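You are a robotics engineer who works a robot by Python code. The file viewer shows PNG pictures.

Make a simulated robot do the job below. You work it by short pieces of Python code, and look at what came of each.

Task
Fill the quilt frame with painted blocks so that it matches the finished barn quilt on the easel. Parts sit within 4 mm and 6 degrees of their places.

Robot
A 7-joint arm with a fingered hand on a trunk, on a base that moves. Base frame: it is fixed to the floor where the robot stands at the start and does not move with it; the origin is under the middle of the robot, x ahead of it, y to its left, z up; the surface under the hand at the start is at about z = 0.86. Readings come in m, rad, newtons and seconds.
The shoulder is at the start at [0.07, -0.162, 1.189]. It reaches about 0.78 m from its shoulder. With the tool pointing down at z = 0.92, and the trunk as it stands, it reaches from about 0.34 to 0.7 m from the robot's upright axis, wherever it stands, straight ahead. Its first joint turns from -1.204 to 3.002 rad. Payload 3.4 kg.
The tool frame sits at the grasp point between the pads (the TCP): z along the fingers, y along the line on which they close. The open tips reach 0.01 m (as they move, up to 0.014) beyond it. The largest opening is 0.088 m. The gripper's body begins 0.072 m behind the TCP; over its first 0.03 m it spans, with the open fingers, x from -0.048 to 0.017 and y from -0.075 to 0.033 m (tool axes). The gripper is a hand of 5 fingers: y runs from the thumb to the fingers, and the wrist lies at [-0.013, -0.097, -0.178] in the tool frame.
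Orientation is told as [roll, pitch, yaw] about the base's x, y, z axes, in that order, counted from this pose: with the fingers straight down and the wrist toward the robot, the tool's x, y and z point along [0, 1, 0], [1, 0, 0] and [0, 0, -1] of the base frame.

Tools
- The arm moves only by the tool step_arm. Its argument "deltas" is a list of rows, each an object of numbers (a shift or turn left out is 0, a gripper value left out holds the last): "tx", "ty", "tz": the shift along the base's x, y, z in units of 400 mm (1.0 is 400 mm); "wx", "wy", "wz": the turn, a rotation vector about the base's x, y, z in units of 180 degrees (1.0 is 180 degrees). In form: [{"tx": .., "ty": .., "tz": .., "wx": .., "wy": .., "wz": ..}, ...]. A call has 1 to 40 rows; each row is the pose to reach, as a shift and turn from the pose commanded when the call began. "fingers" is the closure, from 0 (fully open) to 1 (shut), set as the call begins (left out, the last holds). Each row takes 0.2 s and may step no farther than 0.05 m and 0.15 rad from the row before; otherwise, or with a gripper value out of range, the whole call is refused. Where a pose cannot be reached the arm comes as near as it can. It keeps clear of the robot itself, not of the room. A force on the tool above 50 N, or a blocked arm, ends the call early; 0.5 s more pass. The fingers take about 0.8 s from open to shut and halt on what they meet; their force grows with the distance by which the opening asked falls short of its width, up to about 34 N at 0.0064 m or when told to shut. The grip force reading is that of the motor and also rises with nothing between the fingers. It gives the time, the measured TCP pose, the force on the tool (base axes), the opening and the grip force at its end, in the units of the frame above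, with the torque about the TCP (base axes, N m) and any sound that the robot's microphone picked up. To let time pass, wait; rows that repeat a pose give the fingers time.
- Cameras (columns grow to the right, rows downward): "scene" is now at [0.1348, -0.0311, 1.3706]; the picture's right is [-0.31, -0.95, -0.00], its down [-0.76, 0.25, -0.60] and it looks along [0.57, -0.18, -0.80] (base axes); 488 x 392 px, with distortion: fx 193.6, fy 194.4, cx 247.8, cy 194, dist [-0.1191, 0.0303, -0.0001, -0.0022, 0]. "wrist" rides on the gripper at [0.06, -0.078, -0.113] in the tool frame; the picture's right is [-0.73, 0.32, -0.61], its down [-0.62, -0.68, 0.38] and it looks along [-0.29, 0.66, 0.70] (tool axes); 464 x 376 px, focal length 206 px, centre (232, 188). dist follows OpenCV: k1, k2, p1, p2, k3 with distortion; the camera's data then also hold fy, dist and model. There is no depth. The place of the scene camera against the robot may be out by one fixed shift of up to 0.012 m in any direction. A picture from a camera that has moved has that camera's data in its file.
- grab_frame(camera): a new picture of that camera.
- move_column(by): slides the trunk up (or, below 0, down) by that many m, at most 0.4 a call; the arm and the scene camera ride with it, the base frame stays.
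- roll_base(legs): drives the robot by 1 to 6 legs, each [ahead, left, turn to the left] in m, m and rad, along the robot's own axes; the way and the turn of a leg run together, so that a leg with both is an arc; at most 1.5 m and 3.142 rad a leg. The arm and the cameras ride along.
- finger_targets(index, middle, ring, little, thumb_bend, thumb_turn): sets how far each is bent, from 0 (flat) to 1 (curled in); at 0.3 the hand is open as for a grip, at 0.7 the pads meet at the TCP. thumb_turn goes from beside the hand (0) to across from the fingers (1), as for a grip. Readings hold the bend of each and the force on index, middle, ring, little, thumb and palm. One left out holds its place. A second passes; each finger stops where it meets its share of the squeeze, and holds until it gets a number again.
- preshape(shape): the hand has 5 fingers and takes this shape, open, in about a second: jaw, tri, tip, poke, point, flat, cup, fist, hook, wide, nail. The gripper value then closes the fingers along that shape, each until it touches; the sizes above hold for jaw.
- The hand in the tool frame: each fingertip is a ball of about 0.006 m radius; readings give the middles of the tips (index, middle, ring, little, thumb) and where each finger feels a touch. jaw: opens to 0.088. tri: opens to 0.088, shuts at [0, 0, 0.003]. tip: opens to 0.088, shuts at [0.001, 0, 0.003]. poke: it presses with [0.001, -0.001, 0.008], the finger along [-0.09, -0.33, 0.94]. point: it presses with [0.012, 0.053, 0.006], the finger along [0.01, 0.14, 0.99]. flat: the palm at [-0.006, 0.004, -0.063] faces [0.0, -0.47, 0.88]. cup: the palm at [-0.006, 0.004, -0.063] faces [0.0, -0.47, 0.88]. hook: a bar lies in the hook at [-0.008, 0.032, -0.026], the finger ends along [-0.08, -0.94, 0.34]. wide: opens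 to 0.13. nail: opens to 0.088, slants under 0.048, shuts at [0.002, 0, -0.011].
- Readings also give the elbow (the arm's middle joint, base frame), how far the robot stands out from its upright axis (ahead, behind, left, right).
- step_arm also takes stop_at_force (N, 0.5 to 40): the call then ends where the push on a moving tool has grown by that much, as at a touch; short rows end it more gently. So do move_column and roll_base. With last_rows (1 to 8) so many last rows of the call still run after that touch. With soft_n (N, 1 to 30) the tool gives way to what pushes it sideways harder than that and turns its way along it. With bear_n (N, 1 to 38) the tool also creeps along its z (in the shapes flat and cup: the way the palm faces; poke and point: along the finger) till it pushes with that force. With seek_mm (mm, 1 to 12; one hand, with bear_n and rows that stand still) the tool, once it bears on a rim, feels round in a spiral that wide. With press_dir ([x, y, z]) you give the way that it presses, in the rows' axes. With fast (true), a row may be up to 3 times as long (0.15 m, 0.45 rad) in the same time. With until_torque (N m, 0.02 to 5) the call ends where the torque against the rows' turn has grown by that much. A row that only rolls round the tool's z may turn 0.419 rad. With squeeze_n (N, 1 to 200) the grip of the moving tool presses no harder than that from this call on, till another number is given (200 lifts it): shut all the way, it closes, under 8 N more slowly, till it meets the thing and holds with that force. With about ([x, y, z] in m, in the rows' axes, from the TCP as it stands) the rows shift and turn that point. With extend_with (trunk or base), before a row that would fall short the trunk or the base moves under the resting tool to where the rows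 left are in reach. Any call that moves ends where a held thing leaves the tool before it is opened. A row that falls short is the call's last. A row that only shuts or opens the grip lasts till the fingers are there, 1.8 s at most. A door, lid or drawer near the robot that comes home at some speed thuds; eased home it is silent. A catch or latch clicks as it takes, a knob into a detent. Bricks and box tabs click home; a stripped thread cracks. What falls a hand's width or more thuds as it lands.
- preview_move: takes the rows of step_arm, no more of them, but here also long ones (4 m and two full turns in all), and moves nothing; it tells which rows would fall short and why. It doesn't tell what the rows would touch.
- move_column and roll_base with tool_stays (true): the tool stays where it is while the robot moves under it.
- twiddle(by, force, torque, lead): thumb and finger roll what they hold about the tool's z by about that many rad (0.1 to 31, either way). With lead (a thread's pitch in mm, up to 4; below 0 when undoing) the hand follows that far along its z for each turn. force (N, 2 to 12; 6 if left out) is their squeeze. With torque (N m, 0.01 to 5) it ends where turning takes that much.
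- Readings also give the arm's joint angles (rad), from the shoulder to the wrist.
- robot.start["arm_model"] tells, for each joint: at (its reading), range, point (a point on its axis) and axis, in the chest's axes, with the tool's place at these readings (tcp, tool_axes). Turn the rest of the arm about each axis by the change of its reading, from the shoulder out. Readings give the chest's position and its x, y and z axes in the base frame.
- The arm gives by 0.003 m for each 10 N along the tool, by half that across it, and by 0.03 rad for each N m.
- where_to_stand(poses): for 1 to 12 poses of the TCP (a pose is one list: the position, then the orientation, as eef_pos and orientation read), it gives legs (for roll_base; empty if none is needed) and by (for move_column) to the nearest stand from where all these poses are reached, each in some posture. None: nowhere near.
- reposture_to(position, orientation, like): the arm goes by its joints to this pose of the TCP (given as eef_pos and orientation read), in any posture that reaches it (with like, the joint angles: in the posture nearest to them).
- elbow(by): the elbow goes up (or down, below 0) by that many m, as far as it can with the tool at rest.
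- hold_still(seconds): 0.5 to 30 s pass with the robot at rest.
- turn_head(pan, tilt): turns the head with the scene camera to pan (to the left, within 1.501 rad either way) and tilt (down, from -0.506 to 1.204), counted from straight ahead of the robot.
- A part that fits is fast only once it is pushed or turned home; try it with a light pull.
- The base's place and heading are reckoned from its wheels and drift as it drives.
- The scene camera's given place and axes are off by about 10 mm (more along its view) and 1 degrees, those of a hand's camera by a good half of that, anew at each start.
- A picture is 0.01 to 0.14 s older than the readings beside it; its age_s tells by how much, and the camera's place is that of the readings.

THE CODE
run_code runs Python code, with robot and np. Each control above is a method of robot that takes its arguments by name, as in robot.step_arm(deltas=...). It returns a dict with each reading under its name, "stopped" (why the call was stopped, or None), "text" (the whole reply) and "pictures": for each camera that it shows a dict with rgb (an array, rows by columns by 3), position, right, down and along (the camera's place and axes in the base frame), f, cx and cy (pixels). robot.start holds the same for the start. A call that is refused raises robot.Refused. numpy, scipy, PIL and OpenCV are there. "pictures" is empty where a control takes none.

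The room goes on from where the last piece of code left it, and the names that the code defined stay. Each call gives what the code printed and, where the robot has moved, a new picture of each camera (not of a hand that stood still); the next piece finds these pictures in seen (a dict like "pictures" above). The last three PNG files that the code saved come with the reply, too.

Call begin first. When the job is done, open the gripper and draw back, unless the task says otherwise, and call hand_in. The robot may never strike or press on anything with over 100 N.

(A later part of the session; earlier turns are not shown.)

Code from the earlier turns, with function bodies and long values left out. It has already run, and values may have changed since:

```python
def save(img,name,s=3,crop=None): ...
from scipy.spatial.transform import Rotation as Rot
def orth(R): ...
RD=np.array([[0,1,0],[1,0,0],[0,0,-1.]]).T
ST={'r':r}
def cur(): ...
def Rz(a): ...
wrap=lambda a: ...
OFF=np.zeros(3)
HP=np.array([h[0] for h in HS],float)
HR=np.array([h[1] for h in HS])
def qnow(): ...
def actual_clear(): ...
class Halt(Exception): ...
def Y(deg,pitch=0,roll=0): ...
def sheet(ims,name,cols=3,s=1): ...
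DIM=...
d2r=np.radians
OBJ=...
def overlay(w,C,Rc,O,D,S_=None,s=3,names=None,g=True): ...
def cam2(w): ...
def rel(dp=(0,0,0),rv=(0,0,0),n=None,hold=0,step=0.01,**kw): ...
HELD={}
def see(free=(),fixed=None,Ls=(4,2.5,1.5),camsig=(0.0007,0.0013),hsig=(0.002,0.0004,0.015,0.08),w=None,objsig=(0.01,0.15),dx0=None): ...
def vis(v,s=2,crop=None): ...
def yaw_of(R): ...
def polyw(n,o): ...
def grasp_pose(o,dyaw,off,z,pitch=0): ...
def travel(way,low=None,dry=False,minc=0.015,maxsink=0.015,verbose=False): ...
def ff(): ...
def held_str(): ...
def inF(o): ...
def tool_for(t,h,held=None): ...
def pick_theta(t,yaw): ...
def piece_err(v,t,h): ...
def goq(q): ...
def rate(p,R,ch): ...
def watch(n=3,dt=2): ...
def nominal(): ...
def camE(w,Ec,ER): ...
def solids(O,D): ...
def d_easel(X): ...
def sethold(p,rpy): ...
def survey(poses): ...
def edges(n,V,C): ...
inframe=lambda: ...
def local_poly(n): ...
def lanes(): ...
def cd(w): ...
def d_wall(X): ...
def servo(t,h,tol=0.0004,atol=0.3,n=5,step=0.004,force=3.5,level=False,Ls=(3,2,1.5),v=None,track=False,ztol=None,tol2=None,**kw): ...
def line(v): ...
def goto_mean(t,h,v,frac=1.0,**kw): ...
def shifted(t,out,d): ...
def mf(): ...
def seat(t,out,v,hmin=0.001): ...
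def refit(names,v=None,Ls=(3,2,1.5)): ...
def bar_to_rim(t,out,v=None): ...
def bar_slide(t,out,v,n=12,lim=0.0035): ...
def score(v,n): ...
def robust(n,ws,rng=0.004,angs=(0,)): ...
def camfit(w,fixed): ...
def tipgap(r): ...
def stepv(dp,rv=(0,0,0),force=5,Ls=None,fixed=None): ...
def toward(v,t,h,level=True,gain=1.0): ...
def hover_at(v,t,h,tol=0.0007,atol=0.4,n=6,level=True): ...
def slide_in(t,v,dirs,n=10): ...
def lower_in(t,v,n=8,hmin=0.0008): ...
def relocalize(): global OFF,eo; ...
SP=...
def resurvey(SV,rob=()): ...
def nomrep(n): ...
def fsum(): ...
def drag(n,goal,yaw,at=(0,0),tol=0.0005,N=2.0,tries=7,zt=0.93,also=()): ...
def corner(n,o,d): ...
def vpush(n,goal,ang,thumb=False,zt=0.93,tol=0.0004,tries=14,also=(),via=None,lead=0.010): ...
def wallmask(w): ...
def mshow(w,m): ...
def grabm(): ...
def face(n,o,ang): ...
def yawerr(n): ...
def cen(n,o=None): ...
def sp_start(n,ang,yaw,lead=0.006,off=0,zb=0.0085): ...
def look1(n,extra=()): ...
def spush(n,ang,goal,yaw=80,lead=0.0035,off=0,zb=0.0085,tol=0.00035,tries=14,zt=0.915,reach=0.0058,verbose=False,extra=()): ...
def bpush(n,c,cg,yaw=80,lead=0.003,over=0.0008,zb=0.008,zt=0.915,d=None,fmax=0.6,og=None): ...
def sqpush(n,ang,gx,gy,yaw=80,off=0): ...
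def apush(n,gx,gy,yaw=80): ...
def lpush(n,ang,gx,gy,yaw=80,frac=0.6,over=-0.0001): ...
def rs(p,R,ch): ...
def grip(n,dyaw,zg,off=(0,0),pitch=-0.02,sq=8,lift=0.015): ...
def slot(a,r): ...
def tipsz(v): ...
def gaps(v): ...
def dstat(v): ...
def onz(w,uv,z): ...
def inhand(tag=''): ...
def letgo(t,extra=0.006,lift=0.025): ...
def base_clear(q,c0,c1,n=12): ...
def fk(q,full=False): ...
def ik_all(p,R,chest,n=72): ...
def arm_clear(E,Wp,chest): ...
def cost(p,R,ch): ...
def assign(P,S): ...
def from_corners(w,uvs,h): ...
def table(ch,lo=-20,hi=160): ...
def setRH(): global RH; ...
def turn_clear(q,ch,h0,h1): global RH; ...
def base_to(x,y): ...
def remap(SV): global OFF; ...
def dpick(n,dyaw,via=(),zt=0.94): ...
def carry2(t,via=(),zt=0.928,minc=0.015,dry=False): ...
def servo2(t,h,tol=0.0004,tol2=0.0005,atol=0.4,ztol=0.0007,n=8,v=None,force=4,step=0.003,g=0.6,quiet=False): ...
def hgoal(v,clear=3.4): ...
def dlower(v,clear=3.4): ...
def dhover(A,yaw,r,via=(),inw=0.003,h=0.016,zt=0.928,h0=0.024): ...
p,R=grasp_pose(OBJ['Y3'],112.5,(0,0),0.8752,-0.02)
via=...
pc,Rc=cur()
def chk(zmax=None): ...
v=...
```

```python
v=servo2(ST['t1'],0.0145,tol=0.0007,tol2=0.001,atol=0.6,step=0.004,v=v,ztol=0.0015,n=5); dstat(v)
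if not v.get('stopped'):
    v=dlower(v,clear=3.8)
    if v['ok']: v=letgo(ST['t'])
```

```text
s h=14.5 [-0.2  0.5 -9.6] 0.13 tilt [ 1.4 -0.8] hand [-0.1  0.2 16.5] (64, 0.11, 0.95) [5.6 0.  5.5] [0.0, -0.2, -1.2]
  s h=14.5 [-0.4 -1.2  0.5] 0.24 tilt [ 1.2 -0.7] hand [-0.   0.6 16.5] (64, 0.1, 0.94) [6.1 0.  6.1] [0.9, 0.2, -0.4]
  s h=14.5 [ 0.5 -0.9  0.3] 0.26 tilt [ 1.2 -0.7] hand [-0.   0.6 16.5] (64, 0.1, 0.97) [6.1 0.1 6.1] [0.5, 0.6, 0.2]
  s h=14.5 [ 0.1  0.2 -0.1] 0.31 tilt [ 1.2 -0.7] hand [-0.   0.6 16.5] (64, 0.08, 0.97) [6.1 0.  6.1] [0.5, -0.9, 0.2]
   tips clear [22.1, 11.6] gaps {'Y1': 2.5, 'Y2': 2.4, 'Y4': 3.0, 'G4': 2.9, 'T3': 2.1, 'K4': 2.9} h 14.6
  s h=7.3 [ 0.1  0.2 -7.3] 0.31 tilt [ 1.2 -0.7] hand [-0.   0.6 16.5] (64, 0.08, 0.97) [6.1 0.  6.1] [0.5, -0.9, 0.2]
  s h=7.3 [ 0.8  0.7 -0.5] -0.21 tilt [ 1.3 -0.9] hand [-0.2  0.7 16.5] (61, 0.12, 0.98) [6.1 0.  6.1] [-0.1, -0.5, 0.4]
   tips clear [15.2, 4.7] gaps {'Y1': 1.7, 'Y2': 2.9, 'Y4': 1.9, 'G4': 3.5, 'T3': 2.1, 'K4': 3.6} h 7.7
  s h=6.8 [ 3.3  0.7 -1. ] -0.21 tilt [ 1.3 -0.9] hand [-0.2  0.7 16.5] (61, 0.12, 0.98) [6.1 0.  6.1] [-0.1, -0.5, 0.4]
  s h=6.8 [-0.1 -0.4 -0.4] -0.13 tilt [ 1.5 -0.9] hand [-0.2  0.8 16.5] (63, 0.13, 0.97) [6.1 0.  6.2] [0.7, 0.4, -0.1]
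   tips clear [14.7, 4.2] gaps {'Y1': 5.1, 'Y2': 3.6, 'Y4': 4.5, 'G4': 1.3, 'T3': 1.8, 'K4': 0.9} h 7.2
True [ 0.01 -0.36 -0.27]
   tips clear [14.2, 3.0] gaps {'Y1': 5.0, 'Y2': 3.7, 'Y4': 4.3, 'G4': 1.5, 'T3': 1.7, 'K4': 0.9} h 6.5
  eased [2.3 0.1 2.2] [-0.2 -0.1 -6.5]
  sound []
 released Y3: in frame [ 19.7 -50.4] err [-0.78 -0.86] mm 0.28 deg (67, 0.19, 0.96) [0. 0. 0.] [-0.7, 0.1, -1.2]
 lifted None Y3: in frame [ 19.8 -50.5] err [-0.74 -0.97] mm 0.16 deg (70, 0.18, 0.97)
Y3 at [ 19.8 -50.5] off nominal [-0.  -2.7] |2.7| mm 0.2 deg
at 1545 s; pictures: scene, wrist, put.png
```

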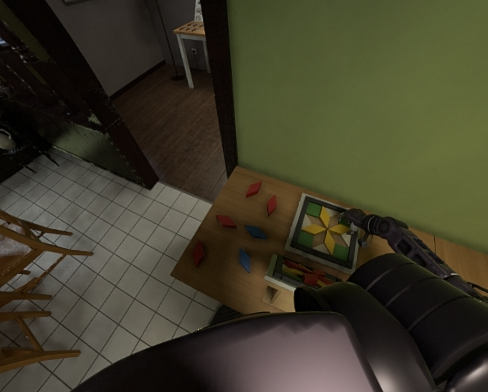

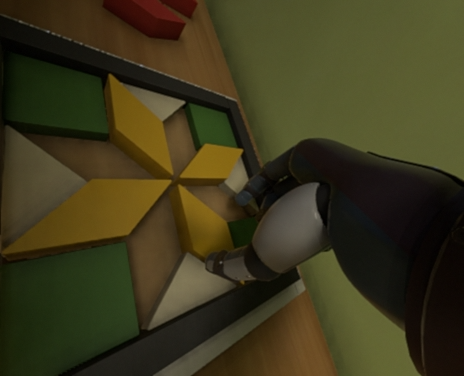

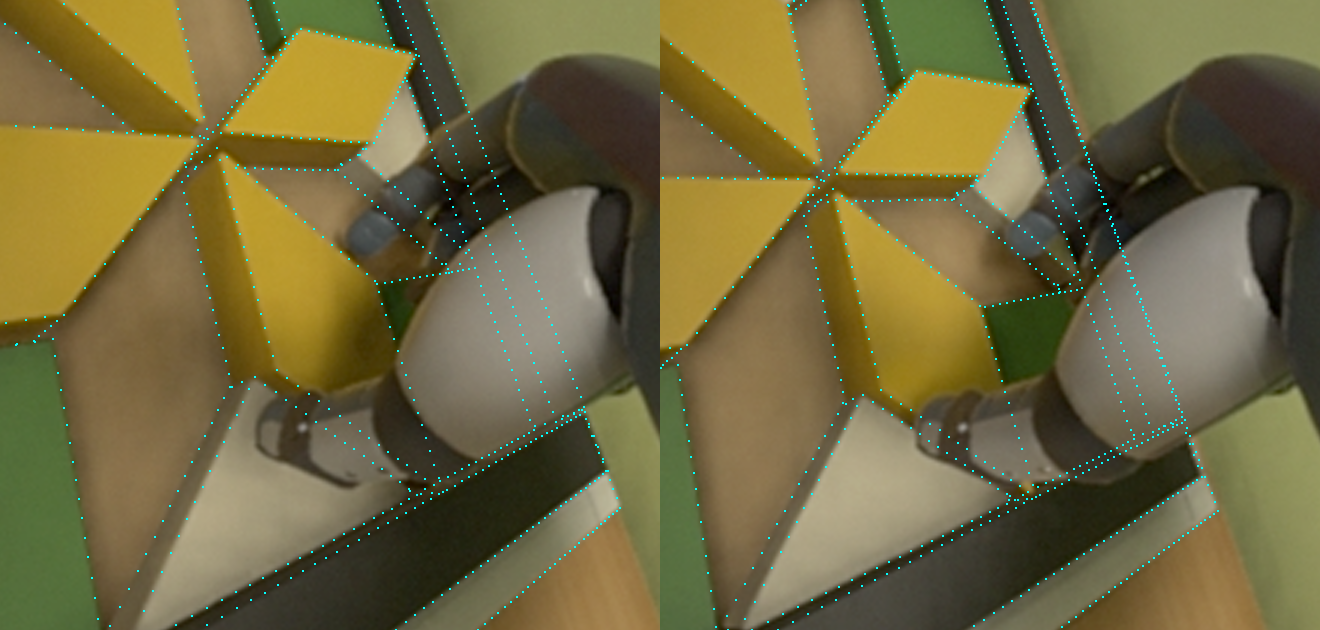

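```python
rel((0,0,0.02),hold=1)
SV=survey(SP); resurvey(SV,rob=('T3',))
def sdist(A,B):
    """signed gap between two convex polygons (separating axis)"""
    b=-1
    for P,Q in ((A,B),(B,A)):
        c=P.mean(0)
        for i in range(len(P)):
            e=P[(i+1)%len(P)]-P[i]; nn=np.array([e[1],-e[0]])/np.linalg.norm(e)
            if nn@(P[i]-c)<0: nn=-nn
            b=max(b,((Q-P[i])@nn).min())
    return b
def dpoly(o):
    P=polyw('R1',o); out=[]
    for i in (0,2):
        out+= [P[i]+(P[i-1]-P[i])/DIM['dia']*0.001,P[i]+(P[i+1]-P[i])/DIM['dia']*0.001,P[i+1]]
    return np.array(out)
def slotgaps(o,ex=()):
    A=dpoly(o); out={}
    for m in inframe():
        if m in ex: continue
        B=dpoly(OBJ[m]) if m[0] in 'RY' else polyw(m,OBJ[m]); g=sdist(A,B)
        if g<0.005: out[m]=float(round(g*1000,2))
    return out
def bestslot(a):
    import scipy.optimize as so
    t0=slot(a,52.5); ms=list(slotgaps(t0)); Bs=[dpoly(OBJ[m]) if m[0] in 'RY' else polyw(m,OBJ[m]) for m in ms]
    def f(x):
        A=dpoly(t0+x*[0.001,0.001,0.0175]); g=np.array([sdist(A,B) for B in Bs])*1000; return np.log(np.exp(-4*g).sum())/4
    x=so.minimize(f,np.zeros(3),method='Nelder-Mead',options=dict(initial_simplex=np.r_[np.zeros((1,3)),0.5*np.eye(3)],xatol=0.01,fatol=0.002)).x
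    t=t0+x*[0.001,0.001,0.0175]; e=inF(t)-inF(slot(a,51.74)); print(a,'off nominal',(e[:2]*1000).round(1),np.degrees(wrap(e[2])).round(2),slotgaps(t)); return t
for a in (-22.5,67.5,157.5,247.5): bestslot(a)
sheet([overlay(w,*cam2(w),OBJ,DIM,s=2,names=['F']+inframe()) for w in (SV[0],SV[4])],'sv.png',2)
```

```text
2.5 6337 mad 0.143
2 6328 mad 0.14
1.5 6267 mad 0.136
F [ 0.6858 -0.2308 -0.0505]
Y1 at [-19.6  48.6] off nominal [0.2 0.8] |0.8| mm -1.1 deg 379 0.14
Y2 at [49.3 19.4] off nominal [ 1.5 -0.4] |1.5| mm -0.6 deg 320 0.15
Y3 at [ 19.8 -50.4] off nominal [ 0.  -2.6] |2.6| mm 0.0 deg 351 0.13
Y4 at [-49.7 -19.9] off nominal [-1.9 -0.1] |1.9| mm -0.8 deg 426 0.09
G1 at [-69.1 -69.1] off nominal [-1.5 -1.5] |2.1| mm -0.2 deg 318 0.23
G2 at [-69.8  68.4] off nominal [-2.2  0.8] |2.3| mm 0.3 deg 227 0.2
G3 at [69.2 69. ] off nominal [1.6 1.4] |2.1| mm -0.0 deg 233 0.12
G4 at [ 69.  -69.2] off nominal [ 1.4 -1.6] |2.2| mm 0.1 deg 85 0.1
T1 at [-76.9   0.2] off nominal [-1.1  0.3] |1.2| mm -0.8 deg 258 0.19
T2 at [77.6 -1. ] off nominal [ 1.8 -1.1] |2.1| mm -0.2 deg 122 0.06
T3 at [ -0.2 -77.5] off nominal [-0.3 -1.7] |1.8| mm -0.4 deg 198 0.13
T4 at [ 0.1 77.7] off nominal [0.1 1.9] |1.9| mm 0.0 deg 162 0.09
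K1 at [ -9.1 106.5] off nominal [0.9 0.9] |1.3| mm 0.0 deg 597 0.17
K2 at [-106.8   -9.9] off nominal [-1.2  0.1] |1.2| mm -0.1 deg 658 0.18
K3 at [106.3   9.7] off nominal [ 0.7 -0.3] |0.8| mm -0.0 deg 348 0.12
K4 at [   9.7 -106.6] off nominal [-0.3 -1. ] |1.0| mm 0.1 deg 461 0.21
-22.5 off nominal [ 0.  -1.1] 0.14 {'Y2': 1.6, 'Y3': 1.86, 'G4': 1.6, 'T2': 1.88, 'K3': 2.98}
67.5 off nominal [1.  1.2] -0.01 {'Y1': 1.61, 'Y2': 1.81, 'G3': 1.64, 'T4': 1.91, 'K1': 2.18}
157.5 off nominal [-0.2  0.1] -0.69 {'Y1': 1.35, 'Y4': 1.13, 'G2': 1.13, 'T1': 1.36, 'K2': 3.54}
247.5 off nominal [-0.8 -0.9] -0.17 {'Y1': 4.66, 'Y3': 1.61, 'Y4': 1.72, 'G1': 1.62, 'T3': 1.72, 'K4': 2.67}
at 1559 s; pictures: scene, wrist, sv.png
```

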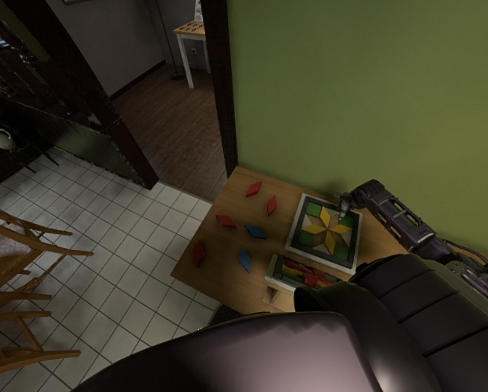

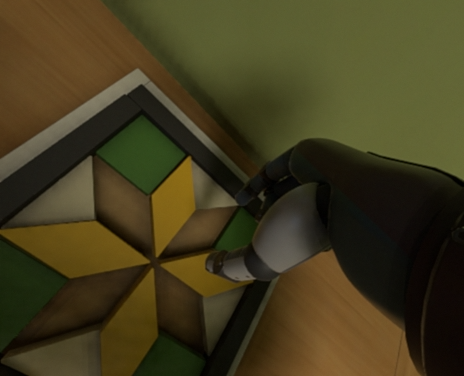

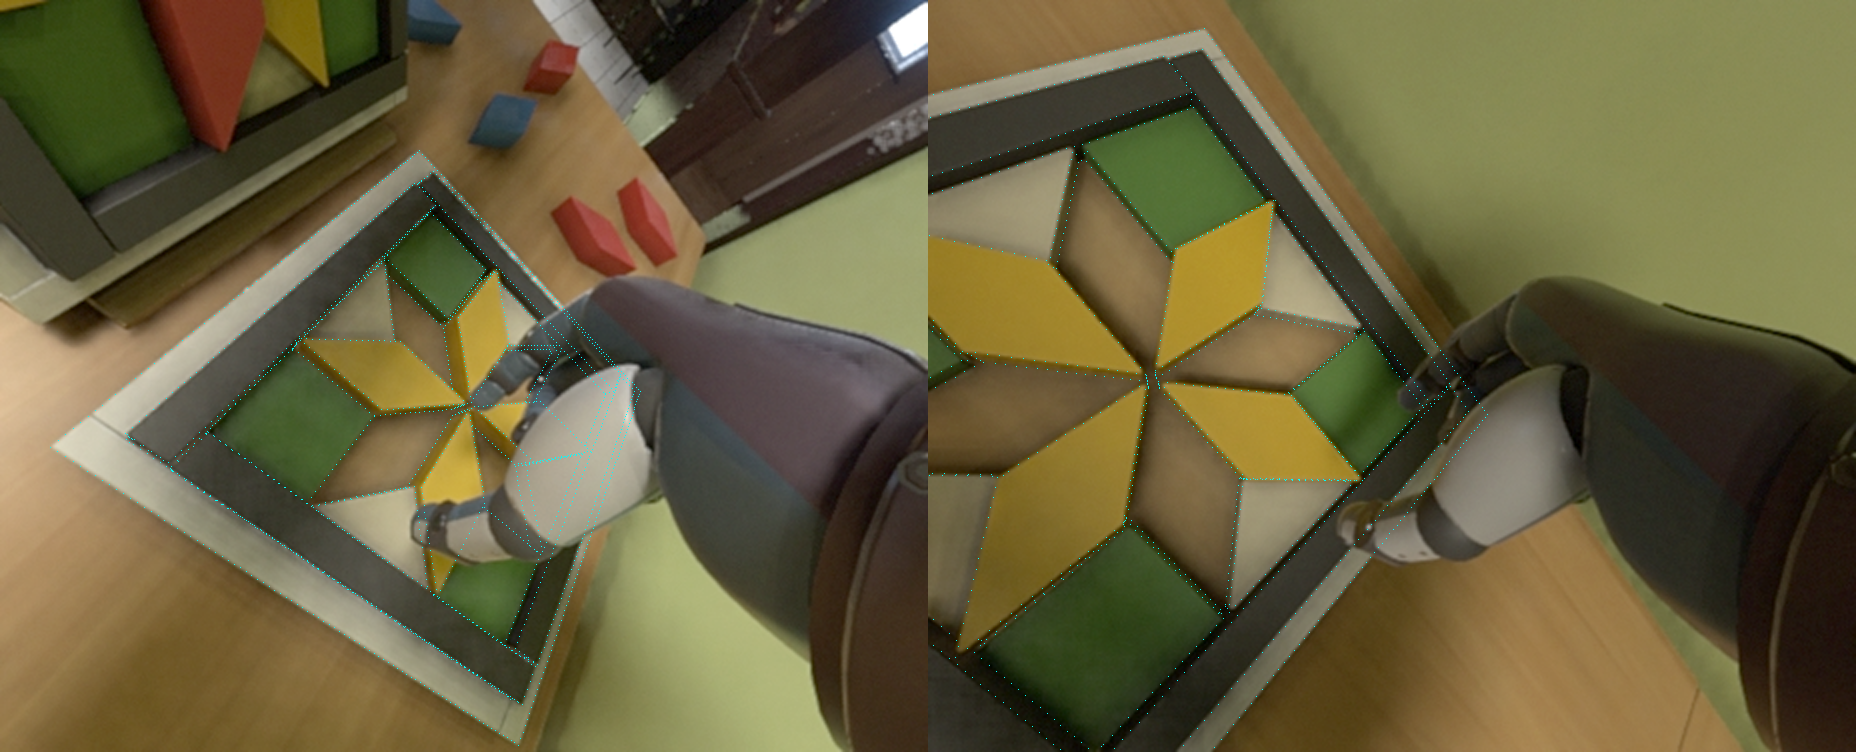

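```python
v=dpick('R1',112.5,via=[((0.74,-0.08,0.96),Y(88,-0.02))],zt=0.95)
```

```text
tip clear [(0.0531, 'R2'), (0.1513, 'R3')] [0.193 0.037]
 appr R1 (85, 0.1, 0.93) [  2.2  -0.1 -49. ] [-0.09  0.    0.09]
 appr R1 (77, 0.13, 1.0) [ 0.9 -0.8  0.3] [-0.14  0.03  0.07]
 appr R1 (81, 0.06, 0.96) [-0.7  0.6 -1.1] [-0.07  0.01 -0.06]
 appr R1 (84, 0.12, 0.93) [-0.6  0.   0. ] [-0.09  0.04 -0.11]
 down None [0.772  0.1016 0.8807] [0. 0. 0.] [0.2, -0.1, 0.4] [-0.5 -0.2]
 down None [0.7736 0.1017 0.8831] [0.1 0.  0.1] [0.1, -0.1, -0.1] [-0.1  0.2]
 closed 0.0332 0.0345 6.7 [6.1 0.1 6.1] [0.3, -0.3, -0.1] moved [ 0.1 -0.4] 0.5 (76, 0.16, 0.86) [[-0.0002, 0.0177, 0.0036], None, None, None, [-0.0001, -0.0208, 0.0022]]
 held0 p=[ 0.4 -0.8 23.9] rpy=[  -1.1   -0.5 -111.9]
 tips over table [21.5 20.6] in block [[-7.6, 20.8], [10.1, -22.3]]
 held1 p=[ 0.7 -0.6 23.9] rpy=[  -0.8    0.3 -111.1] (69, 0.12, 0.99) [6.1 0.  6.1]
  chk [ 0.7 -0.7 23.8] [  -0.6    0.6 -110.9] [6.1 0.  6.1] depth 6.2 (69, 0.15, 0.96)
at 1578 s; pictures: scene, wrist, pick.png
```

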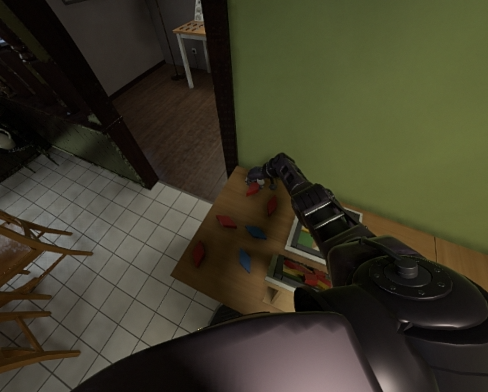

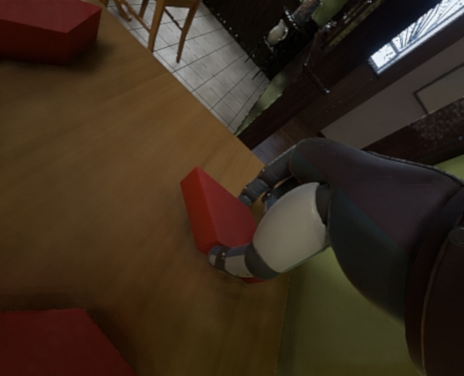

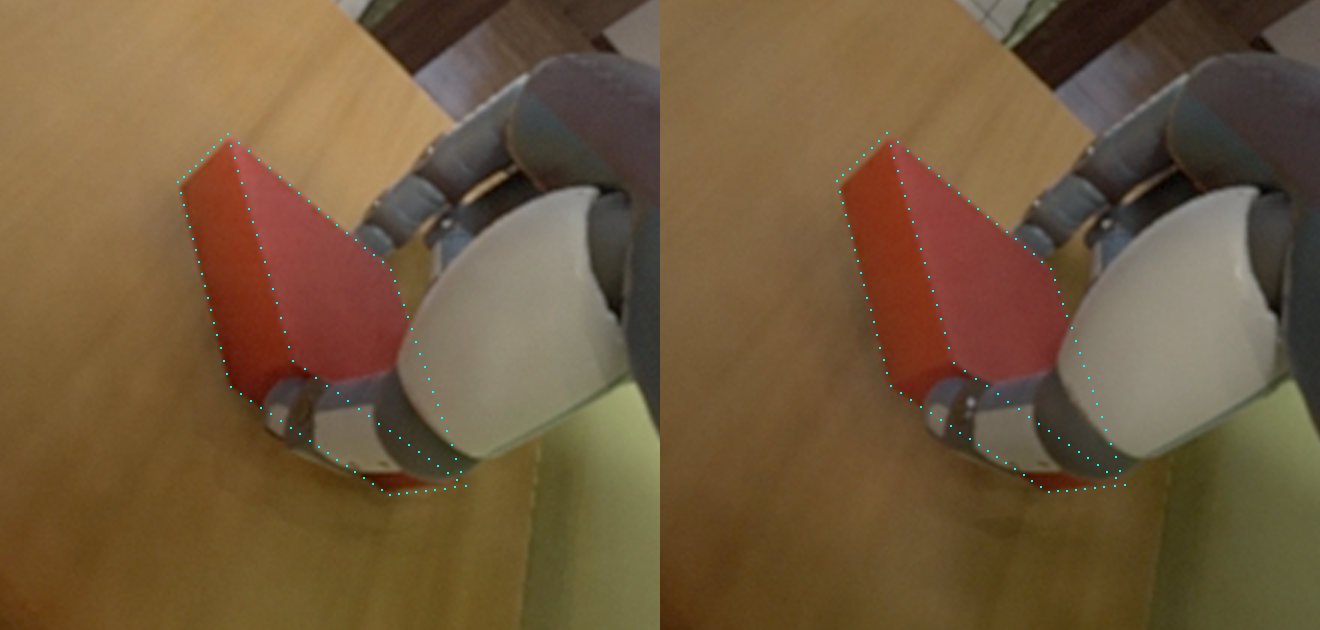

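```python
def rhover(A,yaw,via=(),zt=0.938,h=0.0245):
    t=pick_theta(bestslot(A),yaw); ST['t']=ST['t1']=t; print('tool yaw',np.degrees(yaw_of(tool_for(t,0)[1])).round(1))
    carry2(t,via=via,zt=zt)
    v=servo2(t,0.031,tol=0.0012,tol2=0.0015,atol=1.0,step=0.008,n=3,ztol=0.002)
    v=servo2(t,h,tol=0.0005,tol2=0.0007,atol=0.4,step=0.004,v=v,ztol=0.0012,n=7)
    dstat(v); print(held_str()); save(vis(v,2),'v.png',1); return v
v=rhover(-22.5,87,via=[((0.745,-0.08,0.938),Y(88,-0.02))])
```

```text
-22.5 off nominal [ 0.  -1.1] 0.14 {'Y2': 1.6, 'Y3': 1.86, 'G4': 1.6, 'T2': 1.88, 'K3': 2.98}
tool yaw 86.1
  chk [ 0.7 -0.8 23.7] [  -0.4    1.1 -110.6] [6.1 0.  6.1] depth 6.3 (70, 0.13, 0.96)
  chk [ 0.6 -0.7 23.7] [  -0.3    1.1 -110.6] [6.  0.  6.1] depth 6.3 (70, 0.12, 0.96)
  chk [ 1.6 -0.1 24.1] [   0.5    0.7 -113.2] [5.9 0.1 5.9] depth 5.9 (71, 0.09, 0.94)
  chk [ 0.6 -0.3 24.2] [  -0.    -0.1 -111.6] [6.1 0.  6. ] depth 5.8 (74, 0.07, 0.89)
  chk [ 1.6 -0.6 24.1] [  -0.3    0.6 -112.6] [5.8 0.  5.9] depth 5.9 (71, 0.09, 0.89)
  chk [ 1.1 -0.7 23.5] [   0.2   -0.  -111.4] [6.2 0.1 6.2] depth 6.5 (71, 0.11, 0.96)
  s h=31.0 [  0.5   0.3 -11.7] 0.24 tilt [1.2 0.1] hand [ 1.  -0.5 23.9] (69, 0.1, 0.96) [6.2 0.1 6.2] [0.7, -1.3, -0.5]
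  s h=31.0 [-0.6  0.3 -0.9] 0.29 tilt [1.  0.2] hand [ 0.9 -0.8 23.9] (70, 0.11, 0.9) [6.1 0.1 6.1] [-0.1, -0.2, -0.7]
  s h=24.5 [-0.6  0.3 -7.4] 0.29 tilt [1.  0.2] hand [ 0.9 -0.8 23.9] (70, 0.11, 0.9) [6.1 0.1 6.1] [-0.1, -0.2, -0.7]
  s h=24.5 [0.6 0.8 0.3] -0.2 tilt [0.9 0.3] hand [ 0.8 -0.8 23.9] (73, 0.1, 0.92) [6.  0.  6.1] [-0.3, 0.8, -0.4]
  s h=24.5 [-0.   0.6 -0.3] -0.09 tilt [1.  0.3] hand [ 0.9 -0.8 23.9] (70, 0.11, 0.96) [6.  0.  6.1] [0.4, -0.5, 0.5]
  s h=24.5 [-0.4  0.4  0.4] -0.13 tilt [1.  0.3] hand [ 0.9 -0.8 23.9] (70, 0.12, 0.96) [6.  0.  6.1] [-0.4, 0.3, -0.1]
   tips clear [20.0, 28.9] gaps {'Y1': 4.6, 'Y2': 2.1, 'Y3': 1.5, 'Y4': 4.1, 'G4': 1.1, 'T2': 2.0, 'K3': 2.1} h 24.1
p=[ 1.  -0.5 23.9] rpy=[  -0.2    0.6 -111.7]
at 1590 s; pictures: scene, wrist, v.png
```

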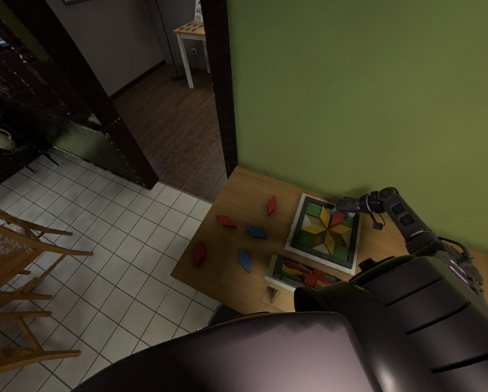

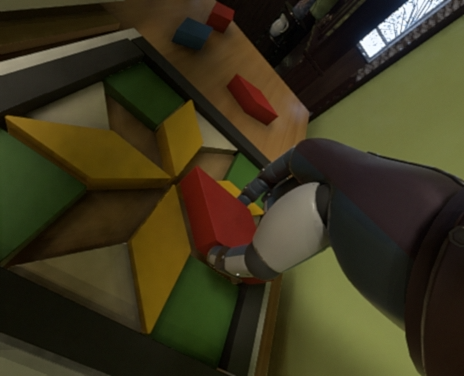

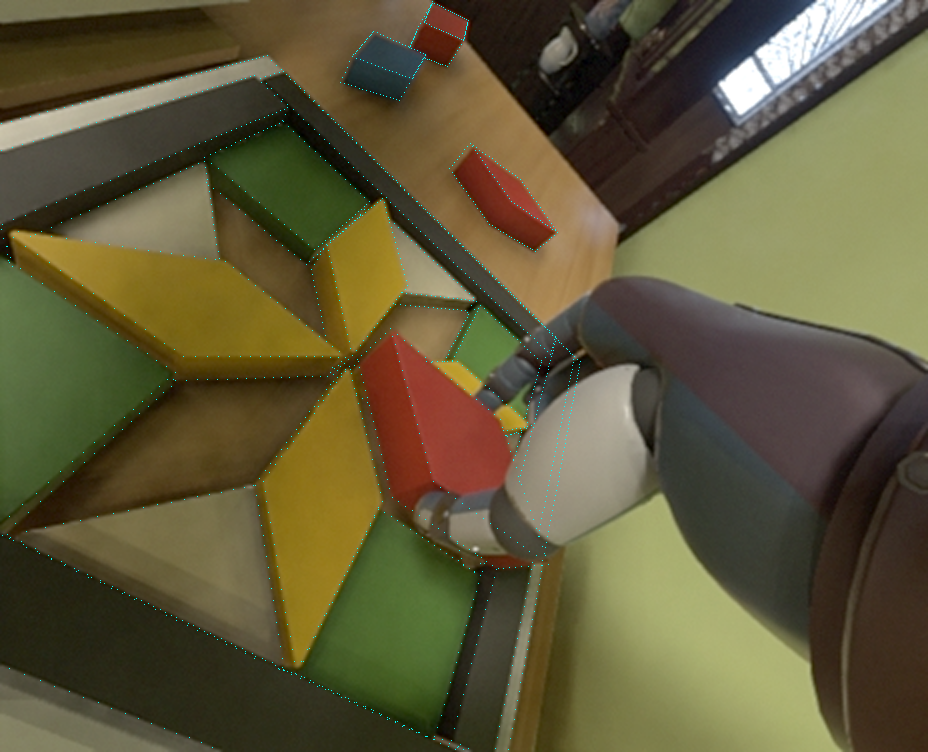

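```python
def rlower(v,clear=3.2,stepz=0.003):
    t=ST['t']; hg=hgoal(v,clear); tilt0=piece_err(v,t,0)[3]; print('goal h %.1f'%(hg*1000)); v['ok']=False; stay=0
    for k in range(22):
        dp,da,po,tilt=piece_err(v,t,hg); dl=Rz(-t[2])@dp; h=po[2]-DIM['ff']; gp=gaps(v); gmin=min(g for m,g in gp.items() if m[0]!='K')
        if dp[2]>-0.0007 and abs(dl[1])<0.0007 and abs(dl[0])<0.001 and abs(da)<d2r(0.7): v['ok']=True; break
        crossing=(0.0185<h<0.0245) or (0.0105<h<0.0165); good=abs(dl[1])<0.0006 and abs(dl[0])<0.001 and abs(da)<d2r(0.5)
        dz=max(dp[2],-stepz) if (good or not crossing) else 0
        if dp[2]>-0.002: dz=dp[2]*0.7
        rv=np.r_[0,0,da*0.5 if abs(da)>d2r(0.2) else 0]; mv=Rz(t[2])@np.r_[dl[:2]*0.6,dz]
        r=rel(mv-np.cross(rv,po-v['p']),rv,n=3,hold=3,stop_at_force=3.5); F=np.array(r.get('mean force',r['force']))
        v=see(Ls=(3,2,1.5),hsig=(0.0007,0.0003,0.025,0.012)); dp,da,po,tilt=piece_err(v,t,hg); v['ok']=False
        print('  h %.1f'%((po[2]-DIM['ff'])*1000),((Rz(-t[2])@dp)[:2]*1000).round(1),round(np.degrees(da),2),'tilt',np.degrees(Rz(-t[2])[:2,:2]@tilt).round(1),'hand',(v['h'][0]*1000).round(1),v['info'][HELD['n']],ff(),F.round(1),'min gap',min(gaps(v).values()),r['stopped'] or '')
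        if r['stopped'] or F[2]>0.9 or np.linalg.norm(tilt-tilt0)>d2r(2.2): print('  touch?',mf()); break
    dstat(v); save(vis(v,3,(110,110,340,330)),'v.png',1); return v
v=rlower(v)
```

```text
goal h 7.3
  h 22.0 [-0.9 -1. ] 0.05 tilt [ 0.9 -0.2] hand [ 0.8 -0.7 23.9] (72, 0.08, 0.93) [6.1 0.1 6.1] [ 0.1  0.  -0.1] min gap 0.6 
  h 21.2 [ 0.7 -0.1] 0.06 tilt [ 0.9 -0.1] hand [ 0.8 -0.7 23.9] (75, 0.1, 0.89) [6. 0. 6.] [ 0.2 -0.  -0.2] min gap 1.2 
  h 18.1 [ 0.3 -0.5] 1.29 tilt [0.9 1.2] hand [ 1.8 -0.8 23.9] (73, 0.16, 0.79) [5.9 0.  5.9] [-0.5 -0.1 -0.4] min gap 0.8 
  h 15.2 [-0.8 -0.6] -0.46 tilt [0.4 0.3] hand [ 1.1 -0.9 23.9] (73, 0.08, 0.95) [6.2 0.  6.1] [ 0.2 -0.2 -0.4] min gap 0.7 
  h 11.5 [ 0.2 -0.3] -0.38 tilt [ 1.1 -0.1] hand [ 0.7 -0.6 23.9] (50, 0.08, 0.88) [6.1 0.  6.1] [-0.1 -0.2 -0.4] min gap 1.2 
  h 9.0 [0.4 0.6] -0.3 tilt [ 1.4 -1.2] hand [ 0.2 -0.7 23.9] (51, 0.09, 0.92) [6.2 0.  6. ] [ 0.1  0.4 -0.3] min gap 0.9 
  h 8.0 [ 1.2 -0.5] 0.75 tilt [1.5 0.9] hand [ 1.5 -0.5 23.9] (50, 0.09, 0.92) [6.  0.  5.9] [-0.  -0.  -0.2] min gap 0.7 
  h 6.8 [0.1 0.1] -0.14 tilt [ 1. -0.] hand [ 1.1 -0.5 23.9] (48, 0.09, 0.96) [6.4 0.  6. ] [-0.3  0.4 -0.2] min gap 1.5 
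   tips clear [2.7, 2.5] gaps {'Y1': 4.0, 'Y2': 1.6, 'Y3': 1.6, 'Y4': 3.8, 'G4': 1.5, 'T2': 1.9, 'K3': 2.3} h 6.8
at 1601 s; pictures: scene, wrist, v.png
```

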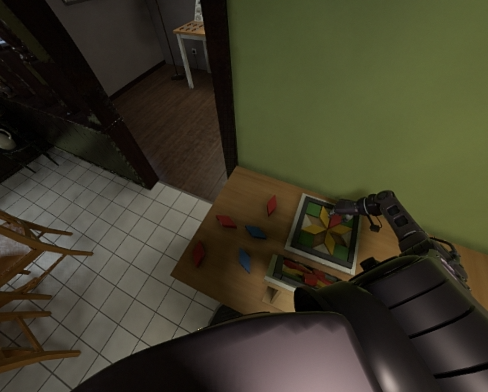

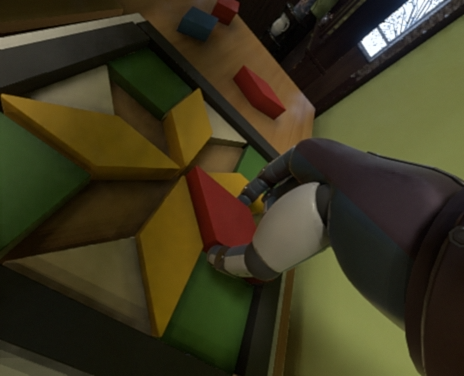

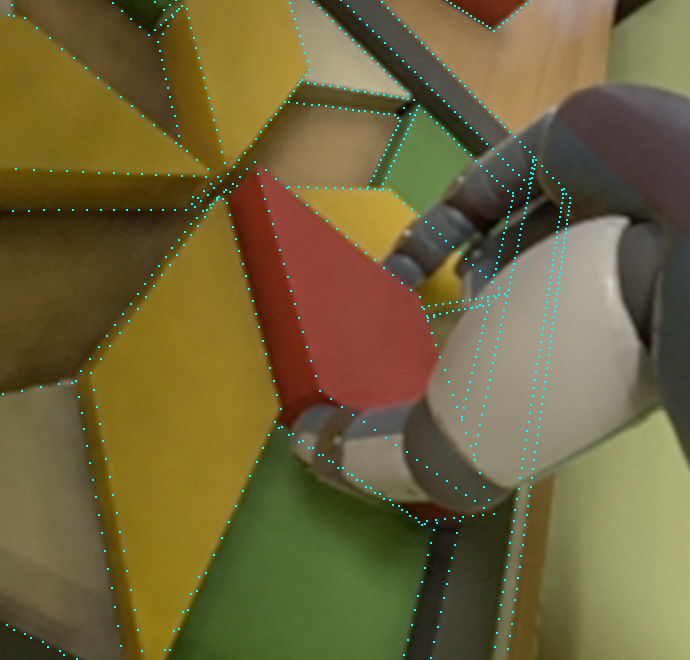

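```python
v=letgo(ST['t'])
```

```text
tips clear [1.5, 10.1] gaps {'Y1': 4.9, 'Y2': 1.7, 'Y3': 2.1, 'Y4': 4.8, 'G4': 1.4, 'T2': 1.0, 'K3': 1.1} h 6.4
  eased [2.4 0.  1.8] [-1.   0.2 -6.4]
  sound []
 released R1: in frame [ 49.2 -22. ] err [ 1.4  -1.05] mm -0.35 deg (46, 0.08, 0.98) [0. 0. 0.] [1.1, -0.4, 0.6]
 lifted None R1: in frame [ 49.2 -22. ] err [ 1.32 -1.1 ] mm -0.40 deg (52, 0.06, 1.0)
R1 at [ 49.2 -22. ] off nominal [ 1.4 -2.2] |2.6| mm -0.3 deg
at 1606 s; pictures: scene, wrist, put.png
```

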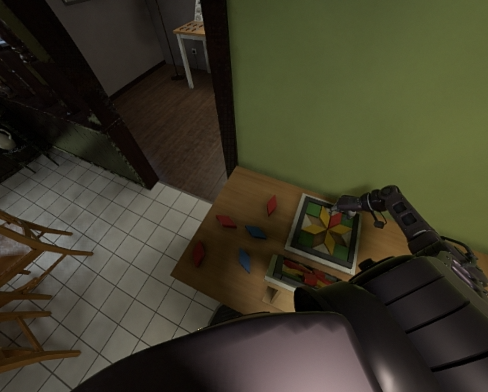

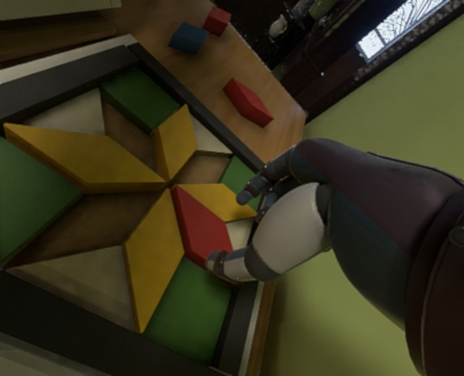

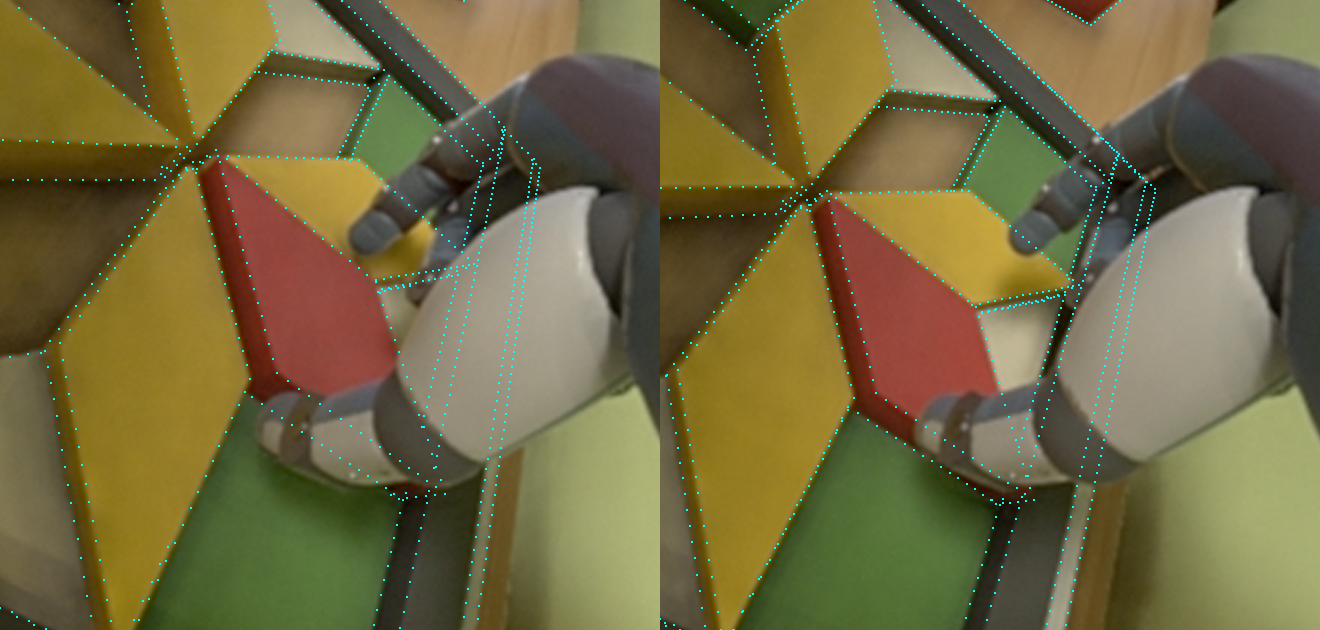

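```python
rel((0,0,0.015),hold=1)
SV=survey(SP[3:]); resurvey(SV)
v=dpick('R2',112.5,via=[((0.72,-0.10,0.96),Y(100,-0.02))],zt=0.95)
```

```text
2.5 3587 mad 0.118
2 3589 mad 0.115
1.5 3571 mad 0.112
F [ 0.6856 -0.2309 -0.0507]
R1 at [ 48.9 -22. ] off nominal [ 1.1 -2.2] |2.5| mm -0.2 deg 156 0.15
Y1 at [-19.7  48.7] off nominal [0.1 0.9] |0.9| mm -1.1 deg 260 0.16
Y2 at [49.2 19.5] off nominal [ 1.4 -0.3] |1.4| mm -0.8 deg 159 0.13
Y3 at [ 19.7 -50.3] off nominal [-0.1 -2.5] |2.5| mm 0.2 deg 136 0.1
Y4 at [-49.8 -19.9] off nominal [-2.  -0.1] |2.0| mm -0.8 deg 248 0.09
G1 at [-69.4 -69.1] off nominal [-1.8 -1.5] |2.4| mm -0.1 deg 135 0.15
G2 at [-69.9  68.5] off nominal [-2.3  0.9] |2.4| mm 0.2 deg 100 0.17
G3 at [69.2 69. ] off nominal [1.6 1.4] |2.1| mm -0.1 deg 173 0.11
G4 at [ 69.  -69.3] off nominal [ 1.4 -1.7] |2.2| mm 0.1 deg 36 0.04
T1 at [-76.8  -0. ] off nominal [-1.   0.1] |1.0| mm -0.9 deg 137 0.15
T2 at [77.5 -1. ] off nominal [ 1.7 -1. ] |2.0| mm -0.3 deg 38 0.04
T3 at [ -0.6 -77.6] off nominal [-0.6 -1.8] |1.9| mm -0.1 deg 141 0.06
T4 at [ 0.1 77.7] off nominal [0.1 1.9] |1.9| mm 0.1 deg 117 0.07
K1 at [ -9.1 106.5] off nominal [0.9 0.9] |1.3| mm 0.0 deg 409 0.16
K2 at [-106.8   -9.9] off nominal [-1.2  0.1] |1.2| mm -0.2 deg 243 0.33
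K3 at [106.1   9.7] off nominal [ 0.5 -0.3] |0.6| mm -0.1 deg 226 0.08
K4 at [   9.5 -106.5] off nominal [-0.5 -0.9] |1.0| mm 0.1 deg 290 0.19
tip clear [(0.0876, 'B1'), (0.0884, 'K1')] [0.168 0.038]
 appr R2 (89, 0.08, 0.91) [  1.4  -0.5 -49.4] [-0.06 -0.38 -0.26]
 appr R2 (84, 0.14, 0.94) [ 0.4 -0.4 -0.7] [ 0.12  0.13 -0.36]
 down None [0.722  0.0053 0.881 ] [0.  0.1 0.1] [0.2, -0.3, 0.1] [-0.7  0.2]
 down None [0.7222 0.0032 0.8832] [0.  0.  0.1] [0.3, -0.2, -0.6] [ 0.5 -0.4]
 down None [0.7226 0.0052 0.8824] [0.  0.1 0.1] [0.4, 0.3, 0.3] [0.3 0.2]
 down None [0.7227 0.0045 0.8827] [0.  0.1 0. ] [0.5, 0.2, -0.4] [-0.3 -0. ]
 closed 0.0347 0.0347 5.7 [5.8 0.  5.7] [-1.7, -0.5, 0.4] moved [-0.9  0.4] 0.7 (69, 0.13, 0.94) [[0.0004, 0.0194, 0.0033], None, None, None, [0.0016, -0.0204, 0.0014]]
 held0 p=[ 0.8 -0.5 22.9] rpy=[  -0.9   -0.6 -111.7]
 tips over table [20.7 21. ] in block [[-7.0, 20.4], [9.7, -23.3]]
 held1 p=[ 1.1 -0.2 23.1] rpy=[  -1.     0.6 -110.9] (68, 0.15, 0.93) [5.8 0.  5.8]
 ** shifted in hand 0.0004903607070330916 0.0259465600358072
  chk [ 1.1  0.1 23.6] [  -0.9    1.  -110.7] [5.8 0.  5.8] depth 6.4 (68, 0.16, 0.94)
at 1633 s; pictures: scene, wrist, pick.png
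```

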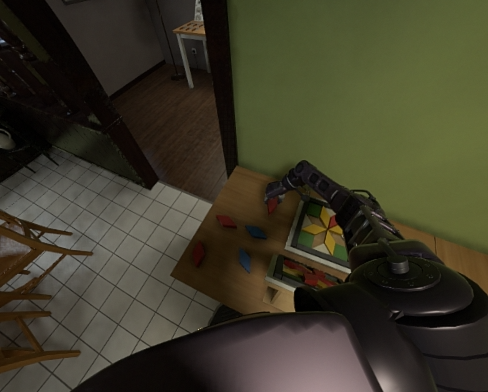

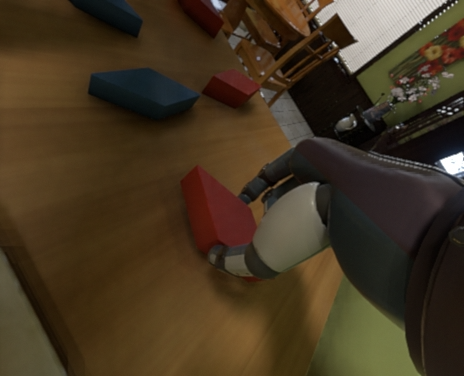

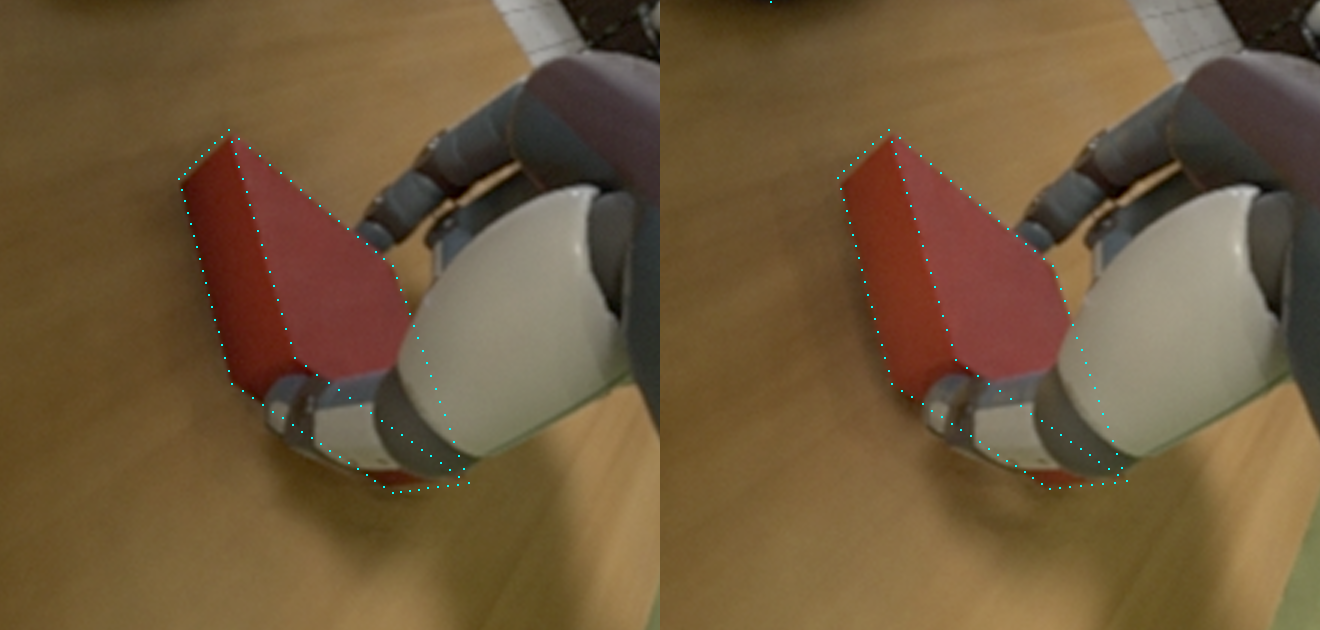

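```python
t=pick_theta(bestslot(67.5),-3)
for via in ([((0.72,-0.01,0.938),Y(10,-0.02))],[((0.72,-0.02,0.938),Y(60,-0.02))],[((0.72,-0.1,0.938),Y(80,-0.02))]):
    try: carry2(t,via=via,zt=0.938,dry=True)
    except Halt as e: print(e)
print(qnow())
```

```text
67.5 off nominal [1.  1.2] -0.07 {'Y1': 1.6, 'Y2': 1.75, 'G3': 1.63, 'T4': 1.84, 'K1': 2.15}
[(0.57, -0.002, 0.038), (0.54, 0.003, 0.069), (0.42, 0.001, 0.082), (0.49, 0.001, 0.082), (0.5, 0.003, 0.076), (0.53, 0.004, 0.076), (0.25, 0.003, 0.087)] [-0.14  1.02 -0.61  1.74  0.02 -0.99  1.68] 1.37
[(0.29, -0.002, 0.038), (0.46, 0.003, 0.048), (0.59, 0.003, 0.082), (0.58, 0.003, 0.073), (0.57, 0.003, 0.073), (0.56, 0.004, 0.08), (0.09, 0.0, 0.08)] [-0.2   0.97 -0.49  1.74  0.02 -0.99  1.59] 1.19
[(0.21, -0.002, 0.037), (0.21, 0.002, 0.038), (0.34, 0.004, 0.057), (0.57, 0.003, 0.09), (0.45, 0.001, 0.089), (0.43, 0.001, 0.084), (0.49, 0.002, 0.073), (0.51, 0.002, 0.073)] [-0.2   0.97 -0.49  1.74  0.02 -0.99  1.59] 1.32
[ 0.578  0.66  -0.784  0.892  1.688 -1.072 -1.607]
at 1633 s; pictures: none, as the robot has not moved
```

```python
v=rhover(67.5,-3,via=[((0.72,-0.02,0.938),Y(50,-0.02))])
```

```text
67.5 off nominal [1.  1.2] -0.07 {'Y1': 1.6, 'Y2': 1.75, 'G3': 1.63, 'T4': 1.84, 'K1': 2.15}
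tool yaw -4.7
  chk [ 1.1  0.3 23.4] [   0.2    0.7 -110.9] [5.8 0.1 5.8] depth 6.6 (66, 0.09, 1.0)
  chk [ 1.2  0.4 23.3] [   0.8    0.9 -110.8] [5.9 0.  5.8] depth 6.7 (64, 0.06, 1.0)
  chk [ 1.3  1.1 24.1] [  -0.2    0.4 -114.5] [5.5 0.  5.6] depth 5.9 (71, 0.1, 0.96)
  chk [ 0.6  0.7 23.9] [  -0.4    0.1 -113.2] [5.4 0.  5.5] depth 6.1 (58, 0.09, 0.98)
  chk [ 0.1 -0.2 24. ] [  -0.4   -0.2 -110.2] [5.8 0.1 5.7] depth 6.0 (66, 0.13, 0.86)
  chk [ 1.8 -0.5 23.3] [  -1.6    0.9 -111.7] [5.9 0.  6. ] depth 6.7 (71, 0.14, 0.94)
  chk [ 1.8 -0.2 23.4] [  -1.1    1.2 -111.6] [6. 0. 6.] depth 6.6 (62, 0.16, 0.92)
  s h=31.0 [  1.    1.7 -12.3] 1.14 tilt [-0.4  0.1] hand [ 1.8 -0.1 23.6] (58, 0.18, 0.97) [6. 0. 6.] [-0.1, 0.0, 0.0]
  s h=31.0 [ 0.4 -1.   0.1] 0.88 tilt [-0.6  0.1] hand [ 1.6 -0.3 23.6] (57, 0.17, 0.91) [6.  0.1 6. ] [0.5, 0.3, -0.7]
  s h=24.5 [ 0.4 -1.  -6.4] 0.88 tilt [-0.6  0.1] hand [ 1.6 -0.3 23.6] (57, 0.17, 0.91) [6.  0.1 6. ] [0.5, 0.3, -0.7]
  s h=24.5 [-1.1  0.2 -0.5] -0.36 tilt [ 0.1 -0.2] hand [ 1.4 -0.3 23.7] (64, 0.18, 0.95) [5.5 0.1 5.4] [-0.6, 0.0, -0.1]
  s h=24.5 [-1.1  0.1 -0.1] -0.46 tilt [ 0.2 -0.3] hand [ 1.3 -0.3 23.7] (60, 0.15, 0.95) [5.6 0.1 5.5] [0.0, 0.4, 0.1]
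  s h=24.5 [-0.6 -0.4  0.3] 0.6 tilt [ 0.1 -0.3] hand [ 1.  -0.7 23.7] (67, 0.16, 0.84) [5.5 0.1 5.4] [-0.6, 0.2, -0.2]
  s h=24.5 [ 0.2  0.5 -0.5] 0.52 tilt [ 0.4 -0.1] hand [ 0.9 -0.9 23.6] (66, 0.19, 0.8) [5.6 0.  5.5] [0.4, -0.3, -0.2]
  s h=24.5 [ 0.1  0.3 -0. ] 0.57 tilt [0.6 0.1] hand [ 0.8 -0.9 23.6] (66, 0.19, 0.79) [5.5 0.  5.5] [-0.2, -1.1, -0.5]
  s h=24.5 [-0.4 -0.3  0.4] 0.15 tilt [0.5 0. ] hand [ 0.9 -1.  23.6] (66, 0.26, 0.8) [5.5 0.  5.5] [0.5, -0.5, 0.0]
  s h=24.5 [-0.8 -0.8  0.3] 0.16 tilt [-0.   0.2] hand [ 0.3 -0.7 23.6] (66, 0.33, 0.77) [6.  0.1 6. ] [-0.4, 0.0, 0.2]
   tips clear [20.1, 20.2] gaps {'R1': 3.9, 'Y1': 2.1, 'Y2': 0.8, 'Y3': 5.2, 'Y4': 5.2, 'G3': 1.1, 'T4': 2.8, 'K1': 2.5} h 24.2
p=[ 1.3  0.3 23.6] rpy=[  -0.5    0.7 -112.2]
at 1649 s; pictures: scene, wrist, v.png
```

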